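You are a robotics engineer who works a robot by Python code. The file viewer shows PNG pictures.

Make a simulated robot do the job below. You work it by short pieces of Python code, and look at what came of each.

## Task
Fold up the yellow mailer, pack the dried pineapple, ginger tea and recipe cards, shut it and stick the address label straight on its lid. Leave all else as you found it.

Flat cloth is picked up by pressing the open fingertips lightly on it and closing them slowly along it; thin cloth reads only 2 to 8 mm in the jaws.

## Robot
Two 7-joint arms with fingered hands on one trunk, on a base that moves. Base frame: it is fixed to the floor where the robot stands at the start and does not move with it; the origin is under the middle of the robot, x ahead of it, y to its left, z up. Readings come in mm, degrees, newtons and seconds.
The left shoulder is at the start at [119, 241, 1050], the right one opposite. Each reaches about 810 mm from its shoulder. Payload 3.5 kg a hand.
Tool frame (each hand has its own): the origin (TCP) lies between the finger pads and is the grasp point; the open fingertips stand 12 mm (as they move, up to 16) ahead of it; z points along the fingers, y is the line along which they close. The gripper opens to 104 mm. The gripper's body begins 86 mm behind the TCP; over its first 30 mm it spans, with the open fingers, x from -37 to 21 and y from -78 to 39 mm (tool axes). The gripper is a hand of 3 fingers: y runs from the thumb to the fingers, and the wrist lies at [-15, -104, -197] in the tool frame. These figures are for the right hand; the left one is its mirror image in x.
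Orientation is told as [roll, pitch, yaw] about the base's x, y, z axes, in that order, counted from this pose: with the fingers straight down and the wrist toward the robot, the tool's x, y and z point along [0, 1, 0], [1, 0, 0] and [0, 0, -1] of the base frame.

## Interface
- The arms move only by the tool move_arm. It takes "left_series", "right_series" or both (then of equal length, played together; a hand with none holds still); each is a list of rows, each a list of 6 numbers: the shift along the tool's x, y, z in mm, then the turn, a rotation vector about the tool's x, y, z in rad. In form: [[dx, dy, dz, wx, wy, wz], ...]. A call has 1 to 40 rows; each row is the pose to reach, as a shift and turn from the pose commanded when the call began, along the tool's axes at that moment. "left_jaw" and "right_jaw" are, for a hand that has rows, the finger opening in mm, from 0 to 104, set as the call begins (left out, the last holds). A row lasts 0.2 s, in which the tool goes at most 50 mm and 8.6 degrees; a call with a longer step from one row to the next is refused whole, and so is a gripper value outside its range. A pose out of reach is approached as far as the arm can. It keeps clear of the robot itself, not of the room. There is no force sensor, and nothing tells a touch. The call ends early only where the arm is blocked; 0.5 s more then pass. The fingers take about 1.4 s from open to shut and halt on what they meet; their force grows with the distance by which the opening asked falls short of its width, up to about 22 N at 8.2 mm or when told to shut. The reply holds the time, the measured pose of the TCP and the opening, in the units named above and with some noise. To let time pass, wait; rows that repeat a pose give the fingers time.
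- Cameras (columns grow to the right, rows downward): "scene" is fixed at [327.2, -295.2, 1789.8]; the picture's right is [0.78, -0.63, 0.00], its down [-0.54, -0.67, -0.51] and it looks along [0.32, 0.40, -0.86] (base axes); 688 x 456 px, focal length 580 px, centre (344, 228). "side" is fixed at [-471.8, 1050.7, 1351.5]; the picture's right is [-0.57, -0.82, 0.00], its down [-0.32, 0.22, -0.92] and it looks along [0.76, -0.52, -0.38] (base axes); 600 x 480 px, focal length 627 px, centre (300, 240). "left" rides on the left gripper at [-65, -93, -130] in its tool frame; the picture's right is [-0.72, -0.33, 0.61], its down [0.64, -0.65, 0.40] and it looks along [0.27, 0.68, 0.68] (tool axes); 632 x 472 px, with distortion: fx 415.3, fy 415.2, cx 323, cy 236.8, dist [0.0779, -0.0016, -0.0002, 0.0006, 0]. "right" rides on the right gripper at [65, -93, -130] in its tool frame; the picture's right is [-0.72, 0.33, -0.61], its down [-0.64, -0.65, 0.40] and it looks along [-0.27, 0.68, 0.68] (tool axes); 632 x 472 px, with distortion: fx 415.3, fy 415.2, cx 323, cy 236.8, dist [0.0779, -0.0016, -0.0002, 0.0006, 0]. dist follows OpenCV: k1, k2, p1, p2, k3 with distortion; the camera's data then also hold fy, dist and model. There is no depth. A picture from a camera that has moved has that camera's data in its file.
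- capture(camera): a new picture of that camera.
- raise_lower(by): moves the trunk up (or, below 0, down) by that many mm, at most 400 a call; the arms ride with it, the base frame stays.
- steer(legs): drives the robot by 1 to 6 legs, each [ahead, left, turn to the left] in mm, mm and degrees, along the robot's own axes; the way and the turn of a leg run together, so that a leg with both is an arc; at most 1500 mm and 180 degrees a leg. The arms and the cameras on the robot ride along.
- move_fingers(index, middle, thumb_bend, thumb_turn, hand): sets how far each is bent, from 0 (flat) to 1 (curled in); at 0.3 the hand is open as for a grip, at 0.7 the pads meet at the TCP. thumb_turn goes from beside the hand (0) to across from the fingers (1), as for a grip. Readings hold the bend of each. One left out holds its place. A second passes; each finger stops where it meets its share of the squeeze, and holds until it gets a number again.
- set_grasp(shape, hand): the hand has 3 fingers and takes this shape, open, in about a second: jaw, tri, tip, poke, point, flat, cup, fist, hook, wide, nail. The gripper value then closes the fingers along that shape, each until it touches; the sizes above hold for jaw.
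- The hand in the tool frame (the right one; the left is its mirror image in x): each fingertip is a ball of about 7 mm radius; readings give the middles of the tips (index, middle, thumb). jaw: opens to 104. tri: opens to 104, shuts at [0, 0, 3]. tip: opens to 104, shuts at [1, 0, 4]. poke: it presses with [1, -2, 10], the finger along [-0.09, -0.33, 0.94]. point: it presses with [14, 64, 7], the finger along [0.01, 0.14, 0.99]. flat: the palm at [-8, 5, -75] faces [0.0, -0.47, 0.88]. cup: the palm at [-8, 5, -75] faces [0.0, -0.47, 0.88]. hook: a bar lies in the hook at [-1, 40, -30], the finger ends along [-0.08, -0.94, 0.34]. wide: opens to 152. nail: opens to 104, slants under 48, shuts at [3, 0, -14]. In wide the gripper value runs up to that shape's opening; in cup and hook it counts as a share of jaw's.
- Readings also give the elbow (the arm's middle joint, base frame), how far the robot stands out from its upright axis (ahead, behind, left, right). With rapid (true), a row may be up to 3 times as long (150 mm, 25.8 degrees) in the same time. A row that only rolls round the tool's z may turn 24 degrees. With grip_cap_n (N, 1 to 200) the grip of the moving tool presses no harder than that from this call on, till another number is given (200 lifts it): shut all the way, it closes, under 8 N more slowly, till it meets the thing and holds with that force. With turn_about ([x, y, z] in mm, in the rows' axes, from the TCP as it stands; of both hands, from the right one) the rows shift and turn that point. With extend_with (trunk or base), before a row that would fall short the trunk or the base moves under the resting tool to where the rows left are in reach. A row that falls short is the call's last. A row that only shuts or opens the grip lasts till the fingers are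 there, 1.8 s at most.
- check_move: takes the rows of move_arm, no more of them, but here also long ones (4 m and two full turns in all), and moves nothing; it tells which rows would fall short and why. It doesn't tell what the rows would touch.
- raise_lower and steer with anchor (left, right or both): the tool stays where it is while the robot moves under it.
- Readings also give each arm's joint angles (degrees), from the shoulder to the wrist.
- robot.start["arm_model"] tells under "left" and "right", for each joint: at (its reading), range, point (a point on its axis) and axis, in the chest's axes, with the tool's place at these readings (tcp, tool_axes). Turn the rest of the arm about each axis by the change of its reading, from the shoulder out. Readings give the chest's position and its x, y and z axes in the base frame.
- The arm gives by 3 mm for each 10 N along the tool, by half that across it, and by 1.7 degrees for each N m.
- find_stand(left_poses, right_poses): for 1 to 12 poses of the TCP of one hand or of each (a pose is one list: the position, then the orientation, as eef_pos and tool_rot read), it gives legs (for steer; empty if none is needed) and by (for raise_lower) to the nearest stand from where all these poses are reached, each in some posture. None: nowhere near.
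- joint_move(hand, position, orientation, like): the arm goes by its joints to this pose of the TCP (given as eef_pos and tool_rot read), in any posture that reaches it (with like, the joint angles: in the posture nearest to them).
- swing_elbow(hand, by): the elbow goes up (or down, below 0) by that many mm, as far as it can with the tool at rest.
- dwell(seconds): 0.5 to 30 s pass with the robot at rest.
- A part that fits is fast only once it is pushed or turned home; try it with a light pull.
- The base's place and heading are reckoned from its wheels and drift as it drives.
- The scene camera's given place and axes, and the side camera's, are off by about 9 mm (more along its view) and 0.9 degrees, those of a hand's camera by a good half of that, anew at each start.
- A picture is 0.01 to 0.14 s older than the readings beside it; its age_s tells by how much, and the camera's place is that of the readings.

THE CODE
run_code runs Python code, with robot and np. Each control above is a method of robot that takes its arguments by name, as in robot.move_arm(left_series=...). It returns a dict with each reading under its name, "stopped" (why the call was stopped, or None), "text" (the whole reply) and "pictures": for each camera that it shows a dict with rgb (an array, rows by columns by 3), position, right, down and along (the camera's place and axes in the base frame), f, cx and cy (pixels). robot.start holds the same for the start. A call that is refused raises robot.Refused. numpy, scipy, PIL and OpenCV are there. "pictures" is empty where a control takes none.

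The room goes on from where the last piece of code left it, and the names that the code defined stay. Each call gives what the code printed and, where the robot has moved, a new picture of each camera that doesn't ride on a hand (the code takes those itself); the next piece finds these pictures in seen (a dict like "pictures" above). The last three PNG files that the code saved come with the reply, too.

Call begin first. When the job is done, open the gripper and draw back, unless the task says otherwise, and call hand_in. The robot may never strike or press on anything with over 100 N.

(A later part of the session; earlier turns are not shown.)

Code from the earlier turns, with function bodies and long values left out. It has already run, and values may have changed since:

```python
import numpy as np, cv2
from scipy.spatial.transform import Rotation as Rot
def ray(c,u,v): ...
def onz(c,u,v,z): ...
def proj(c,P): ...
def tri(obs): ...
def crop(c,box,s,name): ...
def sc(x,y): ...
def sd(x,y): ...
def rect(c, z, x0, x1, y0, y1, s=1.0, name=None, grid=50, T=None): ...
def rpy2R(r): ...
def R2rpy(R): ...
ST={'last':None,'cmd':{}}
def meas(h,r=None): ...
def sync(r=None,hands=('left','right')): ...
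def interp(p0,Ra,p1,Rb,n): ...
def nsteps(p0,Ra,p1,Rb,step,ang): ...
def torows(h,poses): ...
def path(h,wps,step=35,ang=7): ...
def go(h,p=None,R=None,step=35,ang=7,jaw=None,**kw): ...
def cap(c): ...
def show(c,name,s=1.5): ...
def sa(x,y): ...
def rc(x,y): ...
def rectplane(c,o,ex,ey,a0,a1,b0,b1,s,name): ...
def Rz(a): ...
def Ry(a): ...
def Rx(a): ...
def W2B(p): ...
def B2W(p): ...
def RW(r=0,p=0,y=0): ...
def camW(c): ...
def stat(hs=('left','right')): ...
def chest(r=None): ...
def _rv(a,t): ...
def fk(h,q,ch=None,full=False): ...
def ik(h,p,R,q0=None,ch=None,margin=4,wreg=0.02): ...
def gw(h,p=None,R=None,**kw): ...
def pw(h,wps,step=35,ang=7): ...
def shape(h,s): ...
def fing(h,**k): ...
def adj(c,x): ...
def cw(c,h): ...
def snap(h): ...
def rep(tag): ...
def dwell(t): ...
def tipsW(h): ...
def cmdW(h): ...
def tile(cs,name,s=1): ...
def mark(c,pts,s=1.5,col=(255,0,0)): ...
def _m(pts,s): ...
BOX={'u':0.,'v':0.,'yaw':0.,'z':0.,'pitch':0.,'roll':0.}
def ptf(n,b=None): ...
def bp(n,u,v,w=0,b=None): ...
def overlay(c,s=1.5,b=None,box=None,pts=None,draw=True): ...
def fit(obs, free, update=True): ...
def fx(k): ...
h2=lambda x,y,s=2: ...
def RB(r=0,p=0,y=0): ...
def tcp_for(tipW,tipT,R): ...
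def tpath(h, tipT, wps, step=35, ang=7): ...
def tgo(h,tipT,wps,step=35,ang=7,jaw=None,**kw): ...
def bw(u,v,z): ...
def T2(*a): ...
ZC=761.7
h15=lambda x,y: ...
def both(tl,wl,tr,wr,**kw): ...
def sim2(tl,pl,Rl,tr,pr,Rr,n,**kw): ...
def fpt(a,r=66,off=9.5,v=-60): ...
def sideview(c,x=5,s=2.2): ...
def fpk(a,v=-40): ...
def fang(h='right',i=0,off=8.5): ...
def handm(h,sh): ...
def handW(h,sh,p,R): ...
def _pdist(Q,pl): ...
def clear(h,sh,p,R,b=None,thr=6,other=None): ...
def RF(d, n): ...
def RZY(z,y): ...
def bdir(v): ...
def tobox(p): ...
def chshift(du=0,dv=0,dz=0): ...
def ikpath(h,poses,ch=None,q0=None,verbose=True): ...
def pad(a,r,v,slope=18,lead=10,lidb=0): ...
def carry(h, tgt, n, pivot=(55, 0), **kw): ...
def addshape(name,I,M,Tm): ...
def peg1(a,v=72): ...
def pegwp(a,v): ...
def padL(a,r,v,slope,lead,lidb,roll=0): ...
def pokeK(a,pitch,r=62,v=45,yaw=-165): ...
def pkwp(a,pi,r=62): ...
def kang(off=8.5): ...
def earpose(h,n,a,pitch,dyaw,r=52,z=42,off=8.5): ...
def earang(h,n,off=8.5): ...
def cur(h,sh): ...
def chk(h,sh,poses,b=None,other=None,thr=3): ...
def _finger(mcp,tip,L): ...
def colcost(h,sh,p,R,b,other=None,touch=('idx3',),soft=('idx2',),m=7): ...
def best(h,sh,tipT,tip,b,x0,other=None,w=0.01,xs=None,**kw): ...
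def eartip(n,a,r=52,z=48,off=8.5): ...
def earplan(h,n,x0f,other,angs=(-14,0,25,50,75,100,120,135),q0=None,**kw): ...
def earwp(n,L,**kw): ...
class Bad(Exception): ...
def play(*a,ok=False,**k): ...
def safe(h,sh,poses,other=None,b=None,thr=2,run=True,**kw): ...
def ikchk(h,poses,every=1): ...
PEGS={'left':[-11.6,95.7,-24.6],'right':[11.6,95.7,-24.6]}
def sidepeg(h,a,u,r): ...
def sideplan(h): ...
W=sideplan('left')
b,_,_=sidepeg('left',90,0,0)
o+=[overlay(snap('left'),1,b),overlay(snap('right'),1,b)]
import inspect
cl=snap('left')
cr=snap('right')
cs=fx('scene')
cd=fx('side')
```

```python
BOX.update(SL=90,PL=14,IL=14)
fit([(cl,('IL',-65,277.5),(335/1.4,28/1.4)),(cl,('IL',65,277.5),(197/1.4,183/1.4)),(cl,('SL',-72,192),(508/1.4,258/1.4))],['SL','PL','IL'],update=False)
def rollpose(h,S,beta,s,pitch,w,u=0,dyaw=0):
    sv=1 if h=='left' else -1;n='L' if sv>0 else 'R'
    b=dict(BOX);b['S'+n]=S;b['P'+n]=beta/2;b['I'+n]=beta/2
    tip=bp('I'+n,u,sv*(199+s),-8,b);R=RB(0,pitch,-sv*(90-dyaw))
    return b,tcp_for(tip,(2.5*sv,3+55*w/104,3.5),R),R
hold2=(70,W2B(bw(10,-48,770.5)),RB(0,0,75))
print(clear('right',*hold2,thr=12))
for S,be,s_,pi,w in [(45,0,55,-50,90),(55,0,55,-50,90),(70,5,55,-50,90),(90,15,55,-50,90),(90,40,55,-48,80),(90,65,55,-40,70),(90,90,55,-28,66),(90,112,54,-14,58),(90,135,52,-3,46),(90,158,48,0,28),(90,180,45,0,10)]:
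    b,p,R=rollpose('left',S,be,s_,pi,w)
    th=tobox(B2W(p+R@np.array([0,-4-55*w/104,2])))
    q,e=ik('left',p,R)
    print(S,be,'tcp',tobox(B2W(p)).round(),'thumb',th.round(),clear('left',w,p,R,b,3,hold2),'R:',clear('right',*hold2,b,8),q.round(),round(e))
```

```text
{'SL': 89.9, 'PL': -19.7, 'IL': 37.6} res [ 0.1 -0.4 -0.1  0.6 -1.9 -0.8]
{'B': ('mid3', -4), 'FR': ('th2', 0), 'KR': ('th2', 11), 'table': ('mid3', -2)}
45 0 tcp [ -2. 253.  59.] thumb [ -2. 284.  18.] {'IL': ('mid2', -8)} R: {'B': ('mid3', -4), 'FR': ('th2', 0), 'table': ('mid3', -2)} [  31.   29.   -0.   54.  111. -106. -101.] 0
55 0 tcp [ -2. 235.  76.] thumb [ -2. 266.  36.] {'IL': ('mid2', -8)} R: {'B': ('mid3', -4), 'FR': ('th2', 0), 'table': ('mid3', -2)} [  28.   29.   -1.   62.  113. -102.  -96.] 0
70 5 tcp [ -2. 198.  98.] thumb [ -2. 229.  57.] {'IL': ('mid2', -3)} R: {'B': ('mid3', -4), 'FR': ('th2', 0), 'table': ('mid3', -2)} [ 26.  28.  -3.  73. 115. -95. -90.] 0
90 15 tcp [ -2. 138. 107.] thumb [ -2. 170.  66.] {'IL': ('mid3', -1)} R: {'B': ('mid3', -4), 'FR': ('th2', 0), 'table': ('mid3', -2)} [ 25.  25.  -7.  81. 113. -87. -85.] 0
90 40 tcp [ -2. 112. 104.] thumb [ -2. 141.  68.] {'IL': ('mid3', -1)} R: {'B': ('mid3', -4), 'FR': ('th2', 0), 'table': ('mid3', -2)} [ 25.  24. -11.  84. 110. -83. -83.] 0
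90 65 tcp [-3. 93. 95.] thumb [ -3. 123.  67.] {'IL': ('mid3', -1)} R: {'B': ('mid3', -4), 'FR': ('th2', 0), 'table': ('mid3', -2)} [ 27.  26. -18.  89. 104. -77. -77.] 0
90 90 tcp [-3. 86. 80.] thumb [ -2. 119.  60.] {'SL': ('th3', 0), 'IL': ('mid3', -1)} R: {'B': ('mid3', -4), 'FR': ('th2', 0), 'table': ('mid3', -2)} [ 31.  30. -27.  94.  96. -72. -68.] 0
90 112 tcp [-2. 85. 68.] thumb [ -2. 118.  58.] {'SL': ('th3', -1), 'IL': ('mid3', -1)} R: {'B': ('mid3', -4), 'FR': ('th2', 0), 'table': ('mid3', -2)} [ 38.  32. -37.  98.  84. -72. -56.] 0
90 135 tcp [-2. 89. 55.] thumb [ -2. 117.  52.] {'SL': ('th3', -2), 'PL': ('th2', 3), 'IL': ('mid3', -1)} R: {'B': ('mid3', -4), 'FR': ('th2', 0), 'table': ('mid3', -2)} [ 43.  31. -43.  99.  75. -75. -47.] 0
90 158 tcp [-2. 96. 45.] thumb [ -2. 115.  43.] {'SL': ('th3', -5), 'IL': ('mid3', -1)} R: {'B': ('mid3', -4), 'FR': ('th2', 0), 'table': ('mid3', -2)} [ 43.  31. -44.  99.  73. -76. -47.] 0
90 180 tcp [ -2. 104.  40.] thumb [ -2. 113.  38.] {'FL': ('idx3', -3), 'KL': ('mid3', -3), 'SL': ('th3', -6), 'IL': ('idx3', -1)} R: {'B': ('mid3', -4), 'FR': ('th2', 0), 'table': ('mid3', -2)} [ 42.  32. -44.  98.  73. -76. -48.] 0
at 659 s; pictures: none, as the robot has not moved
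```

```python
hold=cur('right',74)
for be in (60,75,90,105,120):
    b,p,R=rollpose('left',90,be,55,-28,66)
    print(be,clear('right',*hold,b,15),clear('right',66,W2B(bw(12,-40,770.5)),RB(0,0,75),b,15))
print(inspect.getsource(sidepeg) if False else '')
print(PEGS)
R0=ST['cmd']['left'][1]
tp=tpath('left',PEGS['left'],[(bw(-22,135,885),None,15),(bw(-24,175,868),None,15),(bw(-26,215,848),None,15),(bw(-30,270,850),None,25)])
safe('left','peg',tp,hold)
cl=snap('left');cs=fx('scene');cd=fx('side')
tile([overlay(cl,1,draw=False),overlay(snap('right'),1)],'a.png',1.4);stat(['left'])
```

```text
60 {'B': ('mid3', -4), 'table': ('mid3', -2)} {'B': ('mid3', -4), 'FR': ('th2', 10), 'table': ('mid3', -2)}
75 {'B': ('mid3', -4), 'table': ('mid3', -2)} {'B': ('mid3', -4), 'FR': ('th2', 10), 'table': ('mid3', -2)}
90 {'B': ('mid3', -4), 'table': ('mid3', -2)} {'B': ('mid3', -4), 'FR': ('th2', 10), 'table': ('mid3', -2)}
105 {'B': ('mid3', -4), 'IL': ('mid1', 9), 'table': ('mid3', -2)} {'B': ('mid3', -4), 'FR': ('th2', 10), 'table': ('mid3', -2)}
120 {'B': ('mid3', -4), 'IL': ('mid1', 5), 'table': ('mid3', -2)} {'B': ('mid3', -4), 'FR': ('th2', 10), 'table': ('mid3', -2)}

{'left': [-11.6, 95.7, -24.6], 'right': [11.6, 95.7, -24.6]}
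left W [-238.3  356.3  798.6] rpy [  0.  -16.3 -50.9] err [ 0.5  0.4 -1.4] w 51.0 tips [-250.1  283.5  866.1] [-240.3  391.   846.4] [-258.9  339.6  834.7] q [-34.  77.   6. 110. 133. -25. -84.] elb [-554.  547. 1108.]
at 662 s; pictures: scene, side, a.png
```

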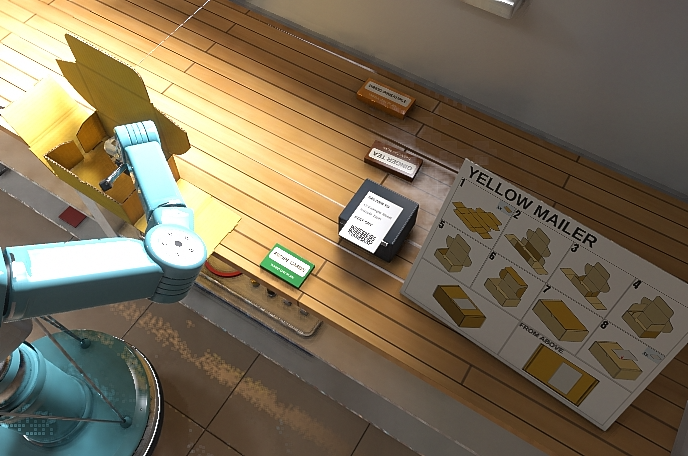

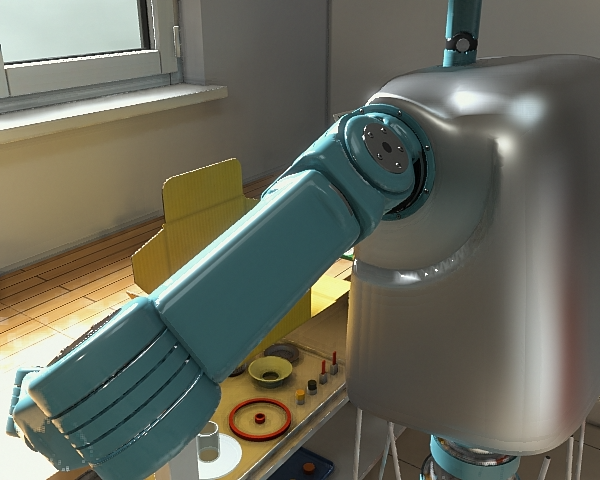

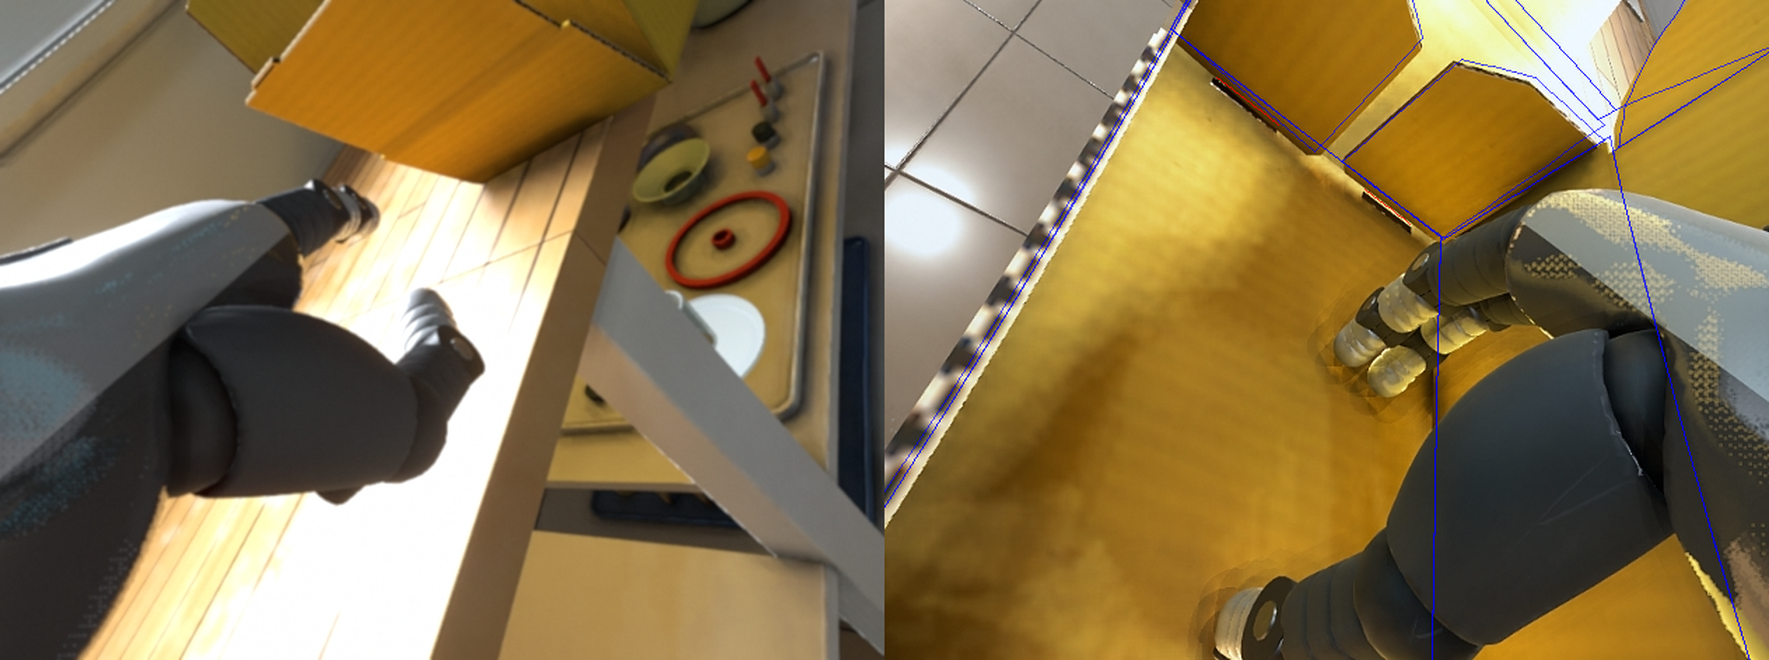

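```python
BOX.update(SL=50,PL=0,IL=0)
fit([(cl,('IL',-65,277.5),(250/1.4,103/1.4)),(cl,('SL',-72,192),(567/1.4,24/1.4))],['SL','IL'])
# re-place right hold
gw('right',bw(15,-30,781),RB(0,0,75))
play(right=pw('right',[(bw(12,-40,781),RB(0,0,75))]),rj=66);dwell(.5)
gw('right',bw(12,-40,770.5),RB(0,0,75),step=6)
hold=cur('right',66)
safe('left','peg',pw('left',[(bw(-40,350,850),None),(bw(-5,320,850),RB(0,-45,-90))]),hold)
shape('left','jaw');dwell(2.5)
stat(['left','right'])
cl=snap('left');tile([overlay(cl,1),overlay(snap('right'),1)],'a.png',1.4)
```

```text
{'SL': 47.7, 'IL': -10.3} res [112.1 -36.    4.   19.8]
left hand would fall short: row 12, 13, 14 (row 12: joint 6 at its end (1 is at the shoulder); short by 3.0 mm and 5.0 degrees; the last pose is in reach with the trunk moved by -150.0 mm; with extend_with the robot looks for a place from which the rows are in reach)
left fingertips at the last pose, as now bent (base frame): [[255.0, 840.0, 933.0], [310.0, 919.0, 879.0], [273.0, 876.0, 881.0]]
Traceback (most recent call last):
  File "code96", line 8, in <module>
    safe('left','peg',pw('left',[(bw(-40,350,850),None),(bw(-5,320,850),RB(0,-45,-90))]),hold)
    ~~~~^^^^^^^^^^^^^^^^^^^^^^^^^^^^^^^^^^^^^^^^^^^^^^^^^^^^^^^^^^^^^^^^^^^^^^^^^^^^^^^^^^^^^^
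Bad: ik
at 665 s; pictures: scene, side
```

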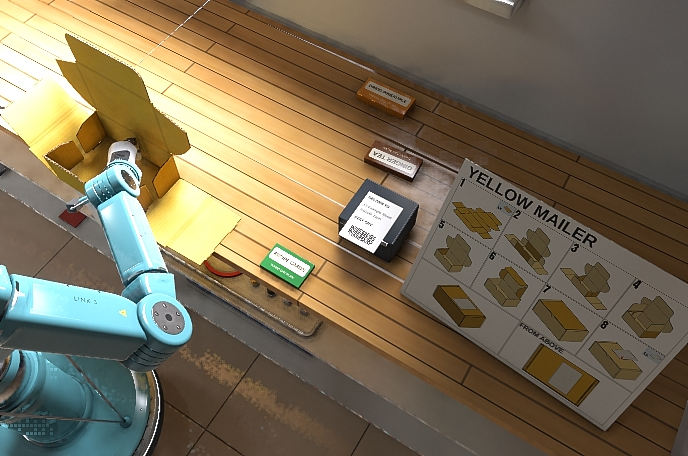

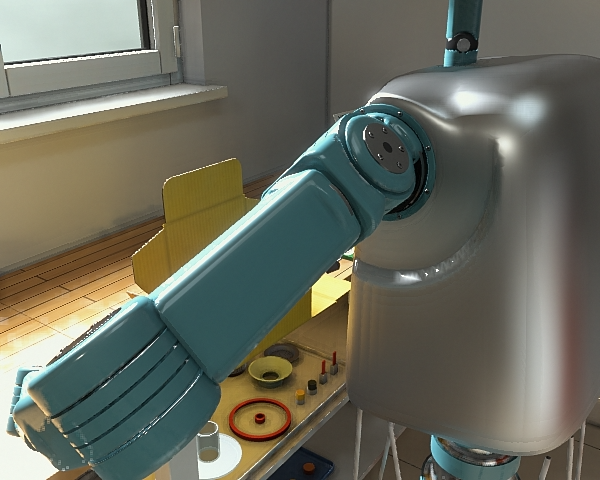

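```python
BOX.update(SL=50,PL=0,IL=0)
fit([(cl,('IL',65,277.5),(250/1.4,103/1.4)),(cl,('SL',-72,192),(567/1.4,24/1.4))],['SL','IL'])
print([j['range'] for j in robot.start['arm_model']['left']['joints']] if 'joints' in robot.start['arm_model']['left'] else robot.start['arm_model']['left'])
stat(['left','right'])
for dy in (0,20,35):
  print('dyaw',dy)
  for S,be,s_,pi,w in [(35,0,55,-45,90),(55,0,55,-45,90),(70,5,55,-45,90),(90,15,55,-45,90),(90,65,55,-40,70)]:
    b,p,R=rollpose('left',S,be,s_,pi,w,dyaw=dy)
    q,e=ik('left',p,R)
    print(S,be,'tcp',tobox(B2W(p)).round(),clear('left',w,p,R,b,3,hold),q.round(),round(e))
overlay(cl,1.4).save('a.png')
```

```text
{'SL': 55.9, 'IL': 4.0} res [-5.6 -0.2  1.3  0.3]
{'at': [0.6, 65.69, 74.98, 134.72, 93.42, -114.23, 23.16], 'range': [[-66.0, 170.0], [-23.0, 147.0], [-147.0, 147.0], [2.0, 144.0], [-164.0, 164.0], [-115.0, 115.0], [-172.0, 172.0]], 'point': [[20.0, 173.5, 0.0], [20.0, 240.5, 0.0], [20.4, 323.0, -37.2], [28.5, 526.8, -98.8], [49.2, 521.5, -7.6], [82.2, 453.6, 165.9], [126.2, 453.6, 133.0]], 'axis': [[0.0, -1.0, 0.0], [0.9999, 0.0, 0.0105], [-0.0043, -0.9113, 0.4116], [0.9683, -0.1067, -0.226], [-0.1745, 0.3587, -0.917], [-0.2363, -0.9193, -0.3147], [-0.8001, 0.0003, 0.5999]], 'slides': [False, False, False, False, False, False, False], 'tcp': [237.4, 438.4, 5.5], 'tool_axes': [[0.0003, 1.0, -0.0001], [0.9606, -0.0003, 0.278], [0.278, -0.0002, -0.9606]]}
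left W [-240.3  354.8  800.2] rpy [  0.1 -16.2 -51. ] err [-1.5 -1.1  0.2] w 51.0 tips [-252.2  281.8  867.6] [-242.2  389.4  848.1] [-260.9  338.   836.2] q [-34.  77.   6. 110. 132. -25. -83.] elb [-552.  548. 1111.]
right W [-152.6  -24.2  784.8] rpy [  0.1 -15.4  42. ] err [ 3.   3.7 14.3] w 66.9 tips [-117.9  -13.4  801.6] [-114.2  -31.   798.8] [-188.1  -27.9  762.8] q [ 36.  32. -60. 110.  20. -45.  24.] elb [-416. -371.  945.]
dyaw 0
35 0 tcp [ 24. 256.  38.] {'IL': ('mid3', -8), 'table': ('cam', -16)} [  62.   33.  -84.   24.  160. -111. -152.] 46
55 0 tcp [ 24. 222.  75.] {'IL': ('mid2', -8)} [  64.   32.  -81.   29.  160. -111. -146.] 26
70 5 tcp [ 24. 186.  96.] {'IL': ('mid3', -5)} [  65.   29.  -79.   29.  160. -111. -142.] 11
90 15 tcp [ 24. 126. 106.] {'IL': ('mid3', -3)} [  58.   21.  -48.   31.  135. -111. -132.] 0
90 65 tcp [19. 82. 90.] {'KL': ('th3', -9), 'SL': ('th3', -9), 'PL': ('th2', 2), 'IL': ('idx3', -2), 'DL': ('palm', -8)} [  52.   15.  -31.   41.  116. -107. -123.] 0
dyaw 20
35 0 tcp [ 15. 263.  38.] {'IL': ('mid3', -8), 'table': ('cam', -16)} [  54.   33.  -68.   17.  160. -111. -150.] 7
55 0 tcp [ 15. 229.  75.] {'IL': ('mid2', -8)} [  38.   32.  -19.   46.  127. -105. -129.] 0
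70 5 tcp [ 15. 192.  96.] {'IL': ('mid2', -3)} [  34.   32.  -20.   60.  129.  -97. -122.] 0
90 15 tcp [ 15. 133. 106.] {'IL': ('idx3', -1)} [  32.   30.  -22.   69.  128.  -87. -118.] 0
90 65 tcp [10. 87. 90.] {'KL': ('th3', -2), 'SL': ('th3', -8), 'IL': ('idx3', -3)} [  32.   27.  -27.   74.  123.  -79. -114.] 0
dyaw 35
35 0 tcp [  7. 266.  38.] {'IL': ('mid3', -7), 'table': ('th3', -10)} [  26.   35.  -13.   51.  132.  -95. -133.] 0
55 0 tcp [  7. 232.  75.] {'IL': ('mid2', -8)} [  20.   38.  -13.   69.  135.  -84. -125.] 0
70 5 tcp [  7. 195.  96.] {'IL': ('mid2', -2)} [  18.   38.  -14.   79.  134.  -76. -121.] 0
90 15 tcp [  7. 136. 106.] {'IL': ('idx3', -3)} [  18.   35.  -18.   87.  131.  -67. -117.] 0
90 65 tcp [ 3. 89. 90.] {'SL': ('th3', -5), 'IL': ('idx3', -4)} [  19.   33.  -24.   91.  123.  -59. -111.] 0
at 665 s; pictures: a.png
```

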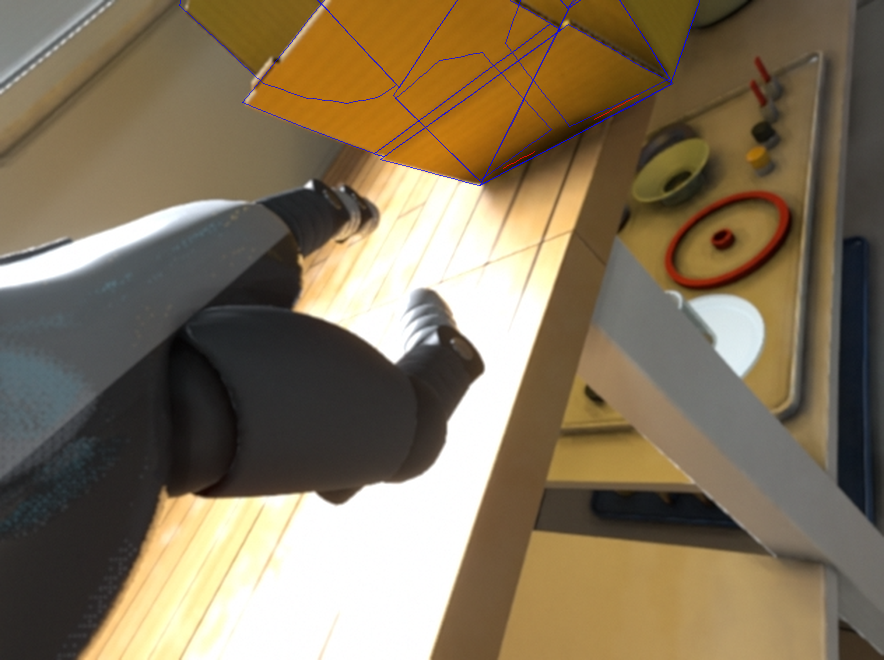

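```python
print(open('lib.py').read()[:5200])
R0=np.array([[0,1,0],[1,0,0],[0,0,-1.]])
print(R2rpy(RB(0,0,75)), R2rpy(ST['cmd']['right'][1]))
p_,R_=ST['cmd']['right']
play(right=path('right',[(p_+[0,0,30],R_,10)]))
stat(['right'])
cr=snap('right');cs=fx('scene');tile([overlay(cr,1),overlay(snap('left'),1)],'a.png',1.4);overlay(cs,3,box=(0,20,300,300)).save('b.png')
```

```text
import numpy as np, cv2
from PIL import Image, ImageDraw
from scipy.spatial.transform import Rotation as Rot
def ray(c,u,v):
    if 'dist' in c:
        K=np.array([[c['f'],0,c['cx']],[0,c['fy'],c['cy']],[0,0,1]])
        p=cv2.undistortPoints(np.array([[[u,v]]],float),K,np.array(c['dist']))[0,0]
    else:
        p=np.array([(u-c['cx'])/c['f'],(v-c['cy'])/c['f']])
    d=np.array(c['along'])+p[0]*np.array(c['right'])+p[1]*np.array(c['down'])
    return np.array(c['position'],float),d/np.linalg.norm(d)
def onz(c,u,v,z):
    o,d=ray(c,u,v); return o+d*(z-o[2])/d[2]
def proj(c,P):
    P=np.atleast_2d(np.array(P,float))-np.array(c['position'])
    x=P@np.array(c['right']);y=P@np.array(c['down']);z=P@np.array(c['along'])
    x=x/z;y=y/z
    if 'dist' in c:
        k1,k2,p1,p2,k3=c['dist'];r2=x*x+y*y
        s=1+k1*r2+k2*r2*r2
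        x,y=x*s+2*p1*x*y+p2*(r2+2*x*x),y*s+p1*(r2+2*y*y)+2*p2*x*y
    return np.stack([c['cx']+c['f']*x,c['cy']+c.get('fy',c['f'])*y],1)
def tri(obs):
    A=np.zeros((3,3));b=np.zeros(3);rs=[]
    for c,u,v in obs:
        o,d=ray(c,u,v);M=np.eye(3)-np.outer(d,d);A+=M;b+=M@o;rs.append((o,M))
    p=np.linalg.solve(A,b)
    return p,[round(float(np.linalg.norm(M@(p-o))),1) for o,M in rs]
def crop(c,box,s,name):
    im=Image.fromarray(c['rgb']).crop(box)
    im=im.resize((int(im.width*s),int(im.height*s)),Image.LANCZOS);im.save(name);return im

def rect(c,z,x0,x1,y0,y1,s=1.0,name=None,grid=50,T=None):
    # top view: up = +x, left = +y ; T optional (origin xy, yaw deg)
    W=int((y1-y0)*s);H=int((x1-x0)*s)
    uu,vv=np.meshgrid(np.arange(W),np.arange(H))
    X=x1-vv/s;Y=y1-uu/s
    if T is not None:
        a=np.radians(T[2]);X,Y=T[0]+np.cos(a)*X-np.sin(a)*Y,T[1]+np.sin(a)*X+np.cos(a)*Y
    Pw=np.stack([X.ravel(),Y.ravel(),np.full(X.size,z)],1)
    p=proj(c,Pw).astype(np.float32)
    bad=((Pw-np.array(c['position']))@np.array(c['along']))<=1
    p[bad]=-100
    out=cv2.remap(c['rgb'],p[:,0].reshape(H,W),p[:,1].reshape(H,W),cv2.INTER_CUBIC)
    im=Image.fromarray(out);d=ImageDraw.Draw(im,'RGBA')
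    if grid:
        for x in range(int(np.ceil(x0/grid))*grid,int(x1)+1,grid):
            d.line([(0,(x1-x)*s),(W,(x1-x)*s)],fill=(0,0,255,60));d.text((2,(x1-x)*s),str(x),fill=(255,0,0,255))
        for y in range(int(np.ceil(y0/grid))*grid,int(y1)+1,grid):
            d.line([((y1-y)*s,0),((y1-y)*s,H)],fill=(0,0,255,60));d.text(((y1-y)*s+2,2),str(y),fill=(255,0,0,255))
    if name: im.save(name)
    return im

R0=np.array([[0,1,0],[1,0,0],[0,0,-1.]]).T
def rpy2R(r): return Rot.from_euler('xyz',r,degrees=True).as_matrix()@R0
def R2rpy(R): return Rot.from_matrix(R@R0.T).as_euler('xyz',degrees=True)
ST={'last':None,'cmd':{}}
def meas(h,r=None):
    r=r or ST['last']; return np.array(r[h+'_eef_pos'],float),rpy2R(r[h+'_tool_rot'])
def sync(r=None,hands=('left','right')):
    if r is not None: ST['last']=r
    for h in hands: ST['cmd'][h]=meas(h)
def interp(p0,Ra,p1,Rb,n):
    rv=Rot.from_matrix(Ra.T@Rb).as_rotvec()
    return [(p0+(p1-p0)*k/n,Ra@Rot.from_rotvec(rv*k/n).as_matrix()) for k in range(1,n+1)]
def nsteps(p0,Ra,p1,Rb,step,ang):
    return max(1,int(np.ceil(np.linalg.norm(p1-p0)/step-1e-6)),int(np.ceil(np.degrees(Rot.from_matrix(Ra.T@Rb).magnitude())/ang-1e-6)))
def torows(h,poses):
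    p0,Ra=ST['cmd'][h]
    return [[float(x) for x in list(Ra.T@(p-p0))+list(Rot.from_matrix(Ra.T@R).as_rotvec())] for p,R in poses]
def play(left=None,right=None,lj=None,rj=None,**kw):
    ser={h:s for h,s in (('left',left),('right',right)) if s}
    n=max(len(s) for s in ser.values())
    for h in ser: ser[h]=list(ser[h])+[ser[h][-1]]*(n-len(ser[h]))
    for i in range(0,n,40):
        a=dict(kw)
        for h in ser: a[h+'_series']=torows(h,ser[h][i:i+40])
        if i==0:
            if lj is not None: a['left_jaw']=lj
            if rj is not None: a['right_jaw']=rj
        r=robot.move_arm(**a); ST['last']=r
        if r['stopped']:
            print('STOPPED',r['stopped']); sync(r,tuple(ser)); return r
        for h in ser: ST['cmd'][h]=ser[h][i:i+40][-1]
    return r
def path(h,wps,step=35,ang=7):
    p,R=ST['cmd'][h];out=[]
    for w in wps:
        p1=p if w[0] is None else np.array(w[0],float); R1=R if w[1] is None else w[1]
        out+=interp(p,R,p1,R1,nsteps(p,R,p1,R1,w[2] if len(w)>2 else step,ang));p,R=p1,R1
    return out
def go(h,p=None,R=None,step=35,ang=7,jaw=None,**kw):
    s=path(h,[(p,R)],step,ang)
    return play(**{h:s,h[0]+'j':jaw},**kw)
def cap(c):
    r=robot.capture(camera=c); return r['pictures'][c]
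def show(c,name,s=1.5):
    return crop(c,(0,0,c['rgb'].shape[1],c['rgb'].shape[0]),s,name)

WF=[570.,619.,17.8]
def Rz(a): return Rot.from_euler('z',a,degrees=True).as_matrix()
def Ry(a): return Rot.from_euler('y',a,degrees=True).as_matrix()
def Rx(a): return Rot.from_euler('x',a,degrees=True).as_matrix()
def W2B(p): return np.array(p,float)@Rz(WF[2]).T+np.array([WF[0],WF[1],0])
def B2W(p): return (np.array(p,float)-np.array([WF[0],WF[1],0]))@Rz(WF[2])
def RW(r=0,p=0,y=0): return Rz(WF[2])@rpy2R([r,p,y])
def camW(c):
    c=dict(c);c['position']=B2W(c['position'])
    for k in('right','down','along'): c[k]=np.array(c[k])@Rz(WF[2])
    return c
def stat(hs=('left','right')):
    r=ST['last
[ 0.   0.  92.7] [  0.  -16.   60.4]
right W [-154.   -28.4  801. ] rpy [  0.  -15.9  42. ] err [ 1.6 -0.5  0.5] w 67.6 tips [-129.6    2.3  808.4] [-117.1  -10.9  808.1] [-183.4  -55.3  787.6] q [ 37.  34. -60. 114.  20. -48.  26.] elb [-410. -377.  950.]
at 667 s; pictures: scene, side, a.png, b.png
```

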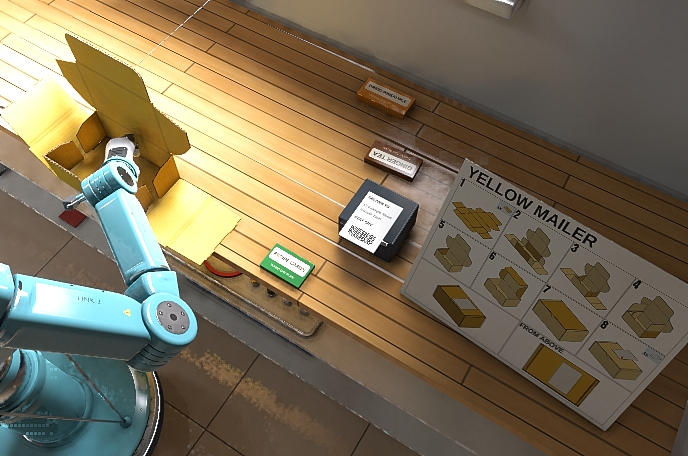

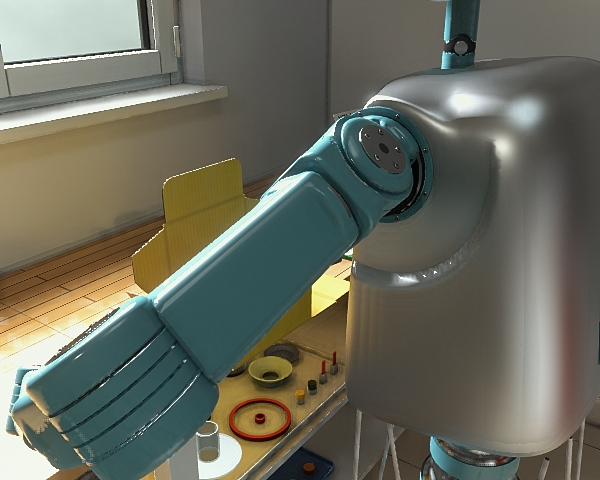

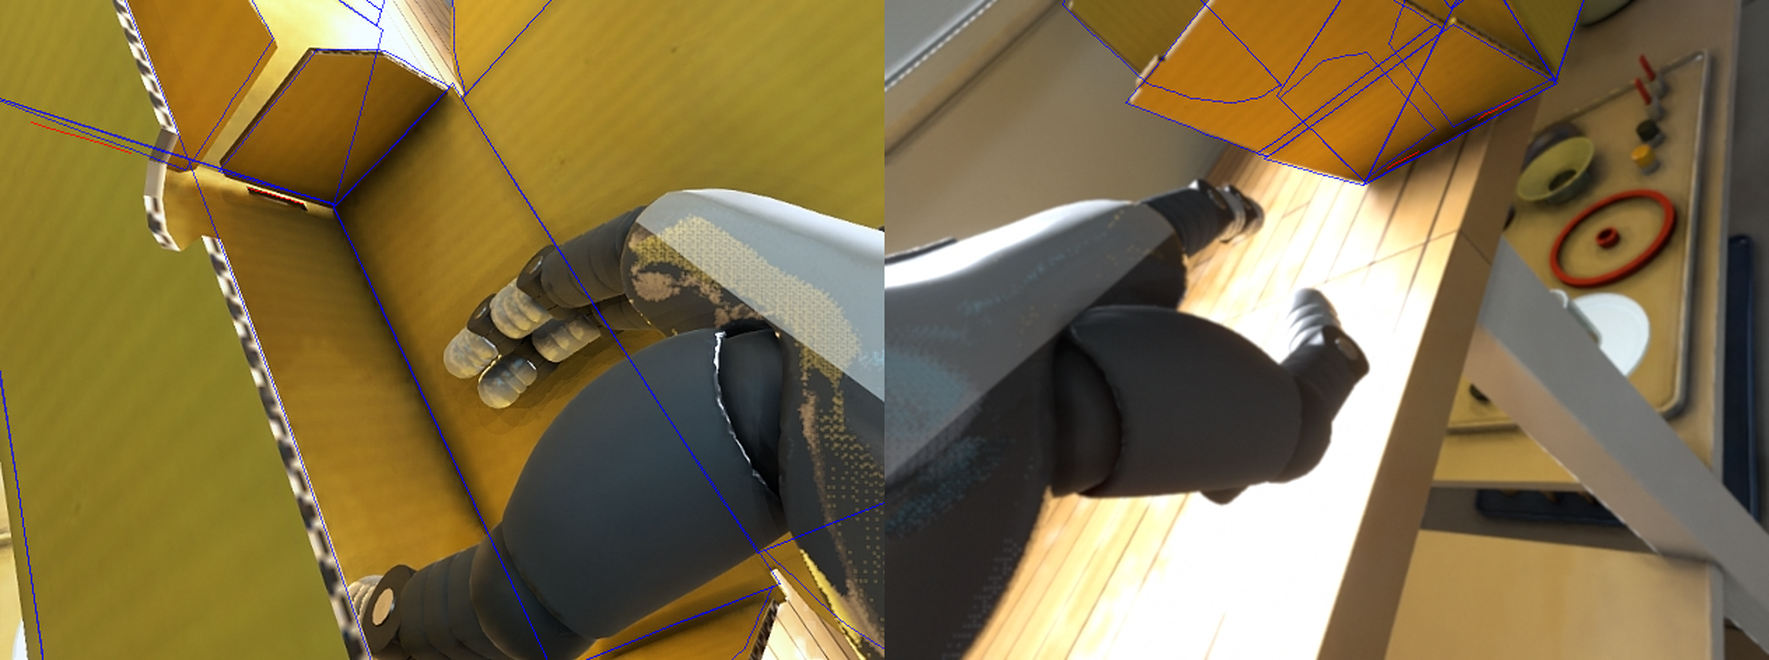

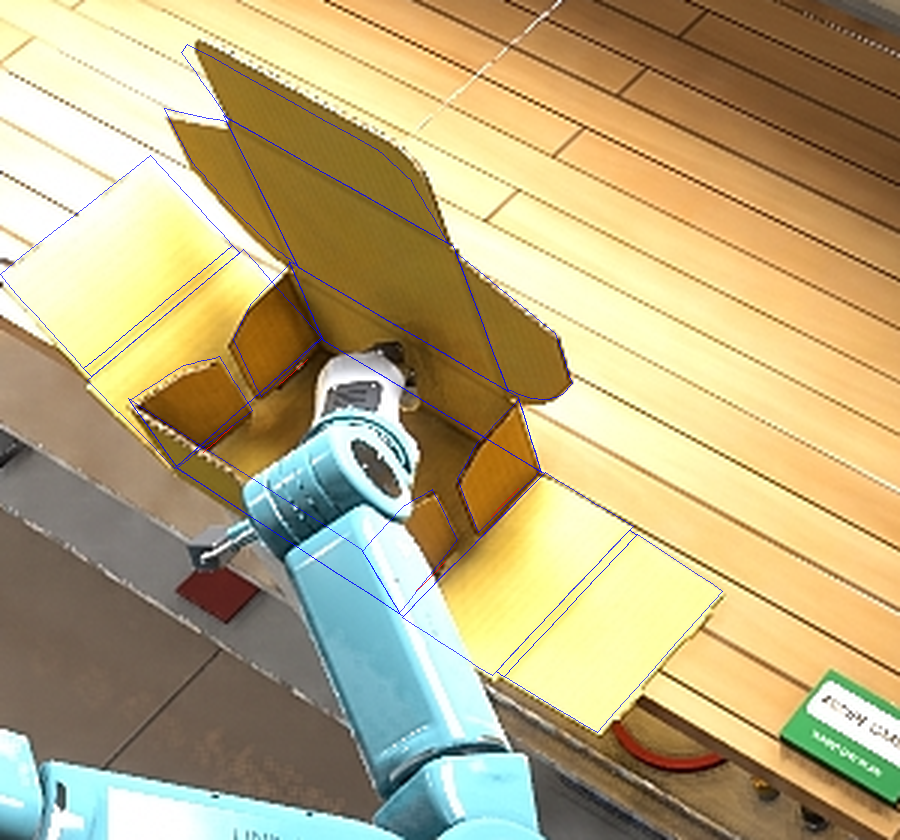

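```python
def rpy2R(r,_R=np.array([[0,1,0],[1,0,0],[0,0,-1.]])): return Rot.from_euler('xyz',r,degrees=True).as_matrix()@_R
def R2rpy(R,_R=np.array([[0,1,0],[1,0,0],[0,0,-1.]])): return Rot.from_matrix(R@_R.T).as_euler('xyz',degrees=True)
safe('right',66,pw('right',[(bw(12,-40,795),RB(0,0,75)),(bw(12,-40,782),None),(bw(12,-40,770.5),None,6)]))
hold=cur('right',66)
safe('left','peg',pw('left',[(bw(-50,345,835),None),(bw(-15,310,860),RB(0,-45,-80))]),hold)
shape('left','jaw');dwell(2.5)
stat(['left','right'])
cl=snap('left');tile([overlay(cl,1),overlay(snap('right'),1)],'a.png',1.4)
```

```text
8 {'B': ('mid3', -4), 'table': ('mid3', -2)}
left W [-179.2  323.1  859.9] rpy [  0.3 -44.9 -81. ] err [-1.   0.7 -0.1] w 104.0 tips [-177.9  278.5  899. ] [-161.4  280.3  898.4] [-185.4  363.4  816.6] q [  21.   54.  -17.   71.  140.  -84. -102.] elb [-463.  491. 1002.]
right W [-153.9  -27.1  775.1] rpy [-0.1 -0.7 74.4] err [1.7 0.8 4.6] w 64.6 tips [-149.6   12.5  772.1] [-132.1    9.9  771.9] [-165.   -69.4  772.6] q [ 59.  30. -74.  94.  68. -50. -20.] elb [-329. -357. 1003.]
at 674 s; pictures: scene, side, a.png
```

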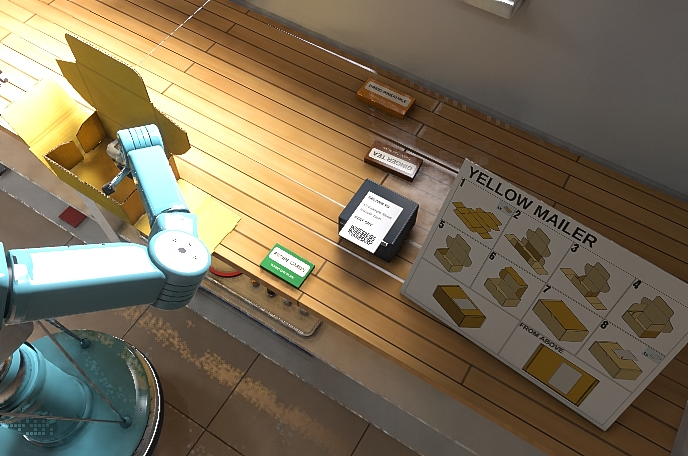

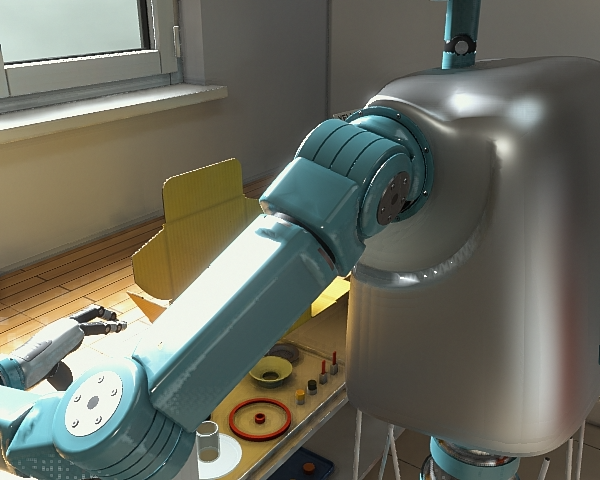

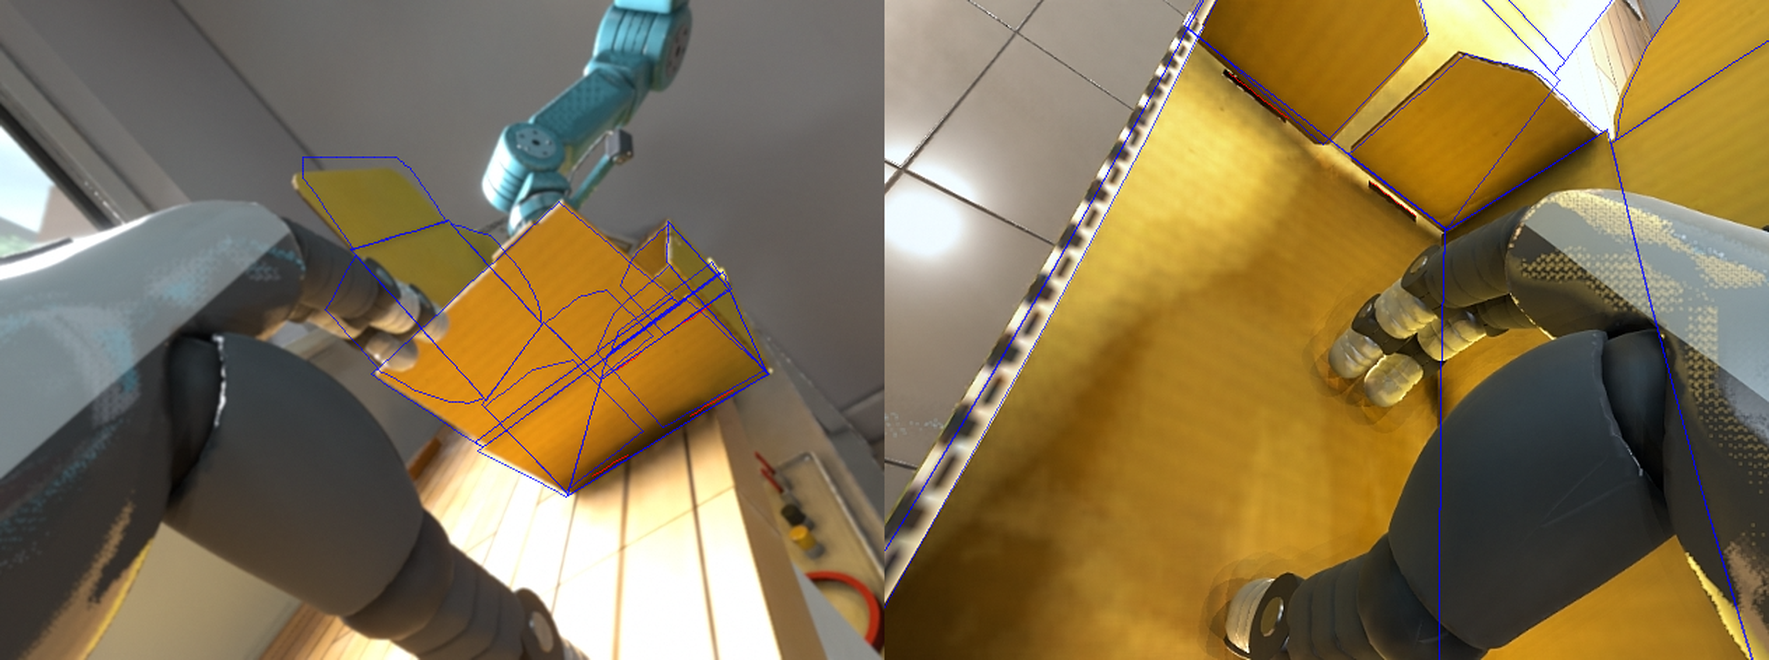

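```python
def rollgo(h,lst,w,step=12,other=None):
    wp=[]
    for S,be,s_,pi,dy in lst:
        b,p,R=rollpose(h,S,be,s_,pi,w,dyaw=dy);wp.append((p,R,step))
    ps=path(h,wp,ang=4)
    if ikchk(h,ps)>3: raise Bad('ik')
    play(**{h:ps,h[0]+'j':w})
    return b
b_=rollgo('left',[(42,0,58,-48,10),(56,4,58,-48,8),(72,5,58,-48,4),(90,15,56,-48,0),(90,40,55,-48,0),(90,65,55,-42,0)],72)
stat(['left','right'])
cl=snap('left');cr=snap('right');tile([overlay(cl,1,b_),overlay(cr,1,b_)],'a.png',1.4);overlay(fx('scene'),3,b_,box=(0,20,300,300)).save('b.png')
```

```text
left W [-168.7  105.   856.5] rpy [  0.3 -42.5 -91.1] err [-0.3 -0.4  1.8] w 74.4 tips [-174.5   71.5  882.1] [-157.4   70.9  882.4] [-167.8  134.9  824.6] q [ 32.  37. -34.  88. 122. -65. -86.] elb [-410.  421.  955.]
right W [-155.1  -26.   774.6] rpy [-0.1 -0.3 74.4] err [0.5 1.9 4.1] w 64.9 tips [-150.8   13.6  771.3] [-133.9    9.6  770.6] [-166.2  -65.5  771.1] q [ 59.  30. -74.  94.  68. -51. -20.] elb [-329. -356. 1006.]
at 679 s; pictures: scene, side, a.png, b.png
```

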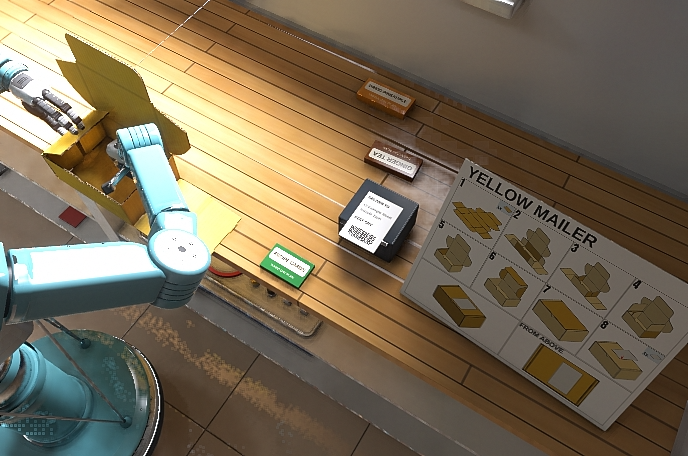

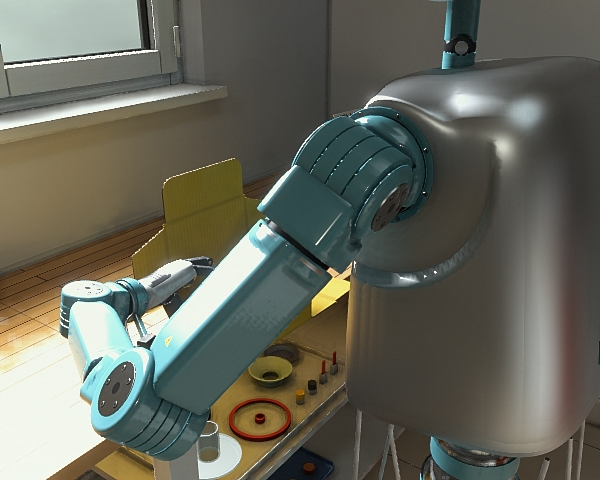

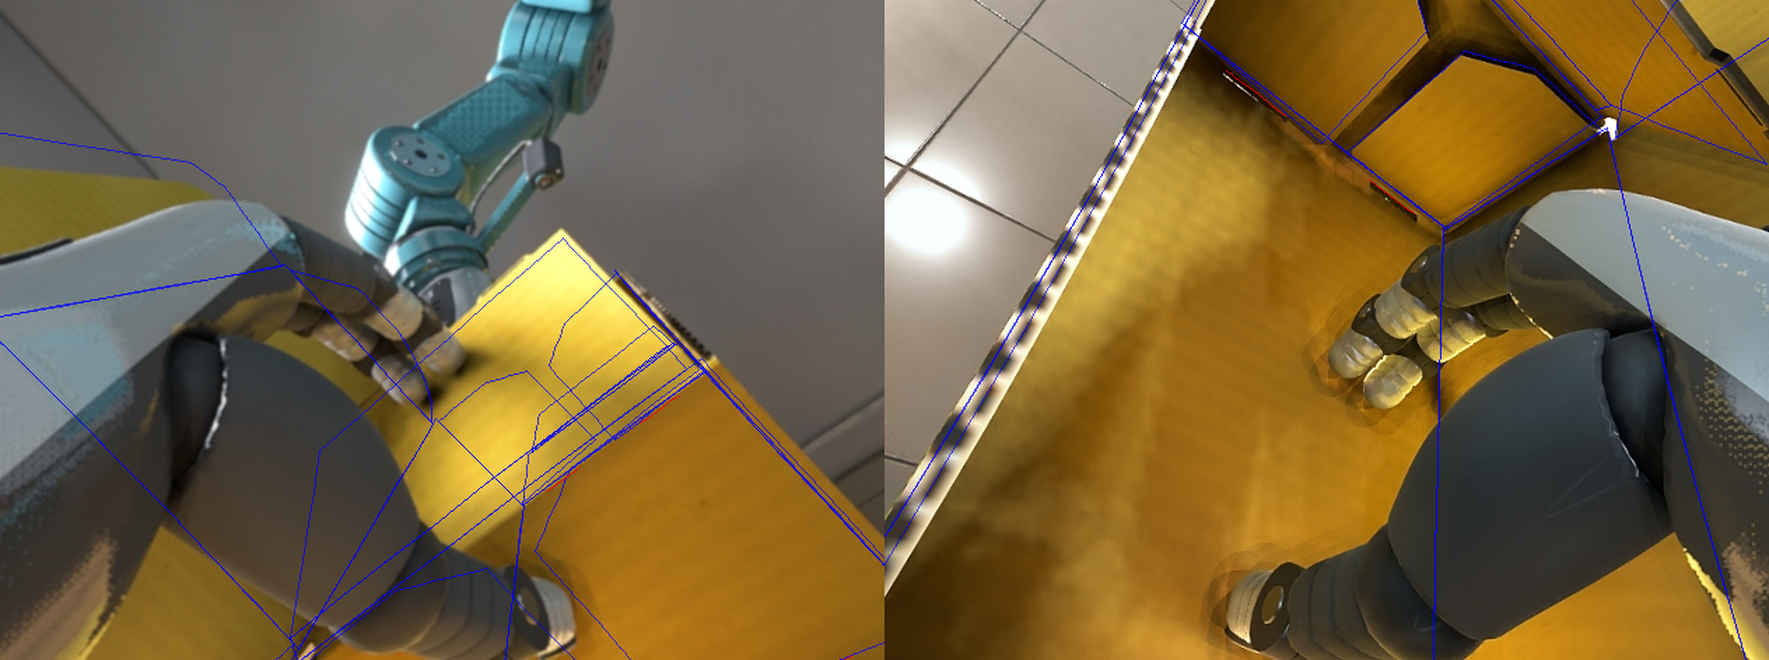

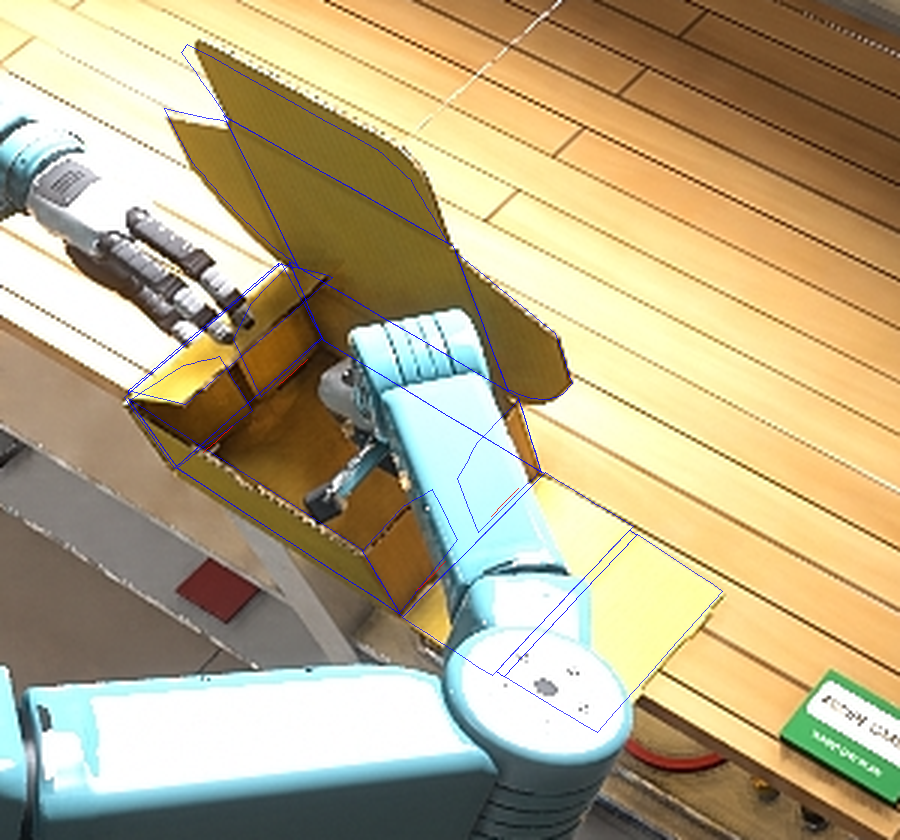

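```python
def pinchpose(h,beta,s_,thv,thz,u=0):
    sv=1 if h=='left' else -1;n='L' if sv>0 else 'R'
    b=dict(BOX);b['S'+n]=90;b['P'+n]=beta/2;b['I'+n]=beta/2
    F=tobox(bp('I'+n,u,sv*(199+s_),-8,b));Fv,Fz=F[1]*sv,F[2]
    sep=np.hypot(thv-Fv,Fz-thz);w=max(0,(sep-7)*104/110)
    R=RB(0,-np.degrees(np.arctan2(Fz-thz,thv-Fv)),-sv*90)
    return b,tcp_for(bw(u,sv*(Fv+thv)/2,ZC+(Fz+thz)/2),(1.5*sv,-.5,3),R),R,w
def pinchgo(h,lst,step=6):
    for a in lst:
        b,p,R,w=pinchpose(h,*a);ps=path(h,[(p,R,step)],ang=4)
        if ikchk(h,ps)>3: raise Bad('ik')
        play(**{h:ps,h[0]+'j':float(w)})
        t=[tobox(x).round() for x in tipsW(h)];print(a,'w',round(w,1),ST['last'][h+'_gripper_mm'] if h+'_gripper_mm' in ST['last'] else '',t)
    return b
print([k for k in ST['last'] if 'left' in k])
b_=pinchgo('left',[(80,55,123,60),(95,55,122,58),(110,54,122,56),(125,53,122,53)])
stat(['left','right'])
cl=snap('left');cr=snap('right');tile([overlay(cl,1,b_),overlay(cr,1,b_)],'a.png',1.4);overlay(fx('scene'),3,b_,box=(0,20,300,300)).save('b.png')
```

```text
['left_eef_pos', 'left_tool_rot', 'left_grip_width', 'left_shape', 'left_bend', 'left_fingertips', 'left_joint angles', 'left_elbow', "left joints allow a turn about the tool's z of", 'trunk travel left (down, up)']
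(80, 55, 123, 60) w 71.5  [array([ -7.,  52., 107.]), array([  9.,  51., 109.]), array([ -2., 124.,  61.])]
(95, 55, 122, 58) w 67.8  [array([-8., 46., 92.]), array([ 9., 48., 91.]), array([ -2., 126.,  58.])]
(110, 54, 122, 56) w 62.5  [array([-8., 47., 75.]), array([ 9., 48., 76.]), array([ -2., 125.,  56.])]
(125, 53, 122, 53) w 56.0  [array([-8., 53., 62.]), array([ 8., 51., 62.]), array([ -2., 121.,  55.])]
left W [-168.6  100.1  824.1] rpy [  0.   -7.  -90.5] err [-1.1 -1.1  2.4] w 54.6 tips [-174.4   65.3  823.9] [-158.    63.2  824.2] [-168.1  133.   816.8] q [ 50.  39. -55. 100.  86. -63. -48.] elb [-351.  421. 1000.]
right W [-154.6  -26.6  773.5] rpy [-0.1 -0.2 74.4] err [1.1 1.3 3. ] w 64.4 tips [-149.2   12.6  769.9] [-133.3    8.2  769.7] [-165.8  -65.1  770.1] q [ 59.  30. -74.  94.  68. -51. -20.] elb [-328. -360. 1002.]
at 684 s; pictures: scene, side, a.png, b.png
```

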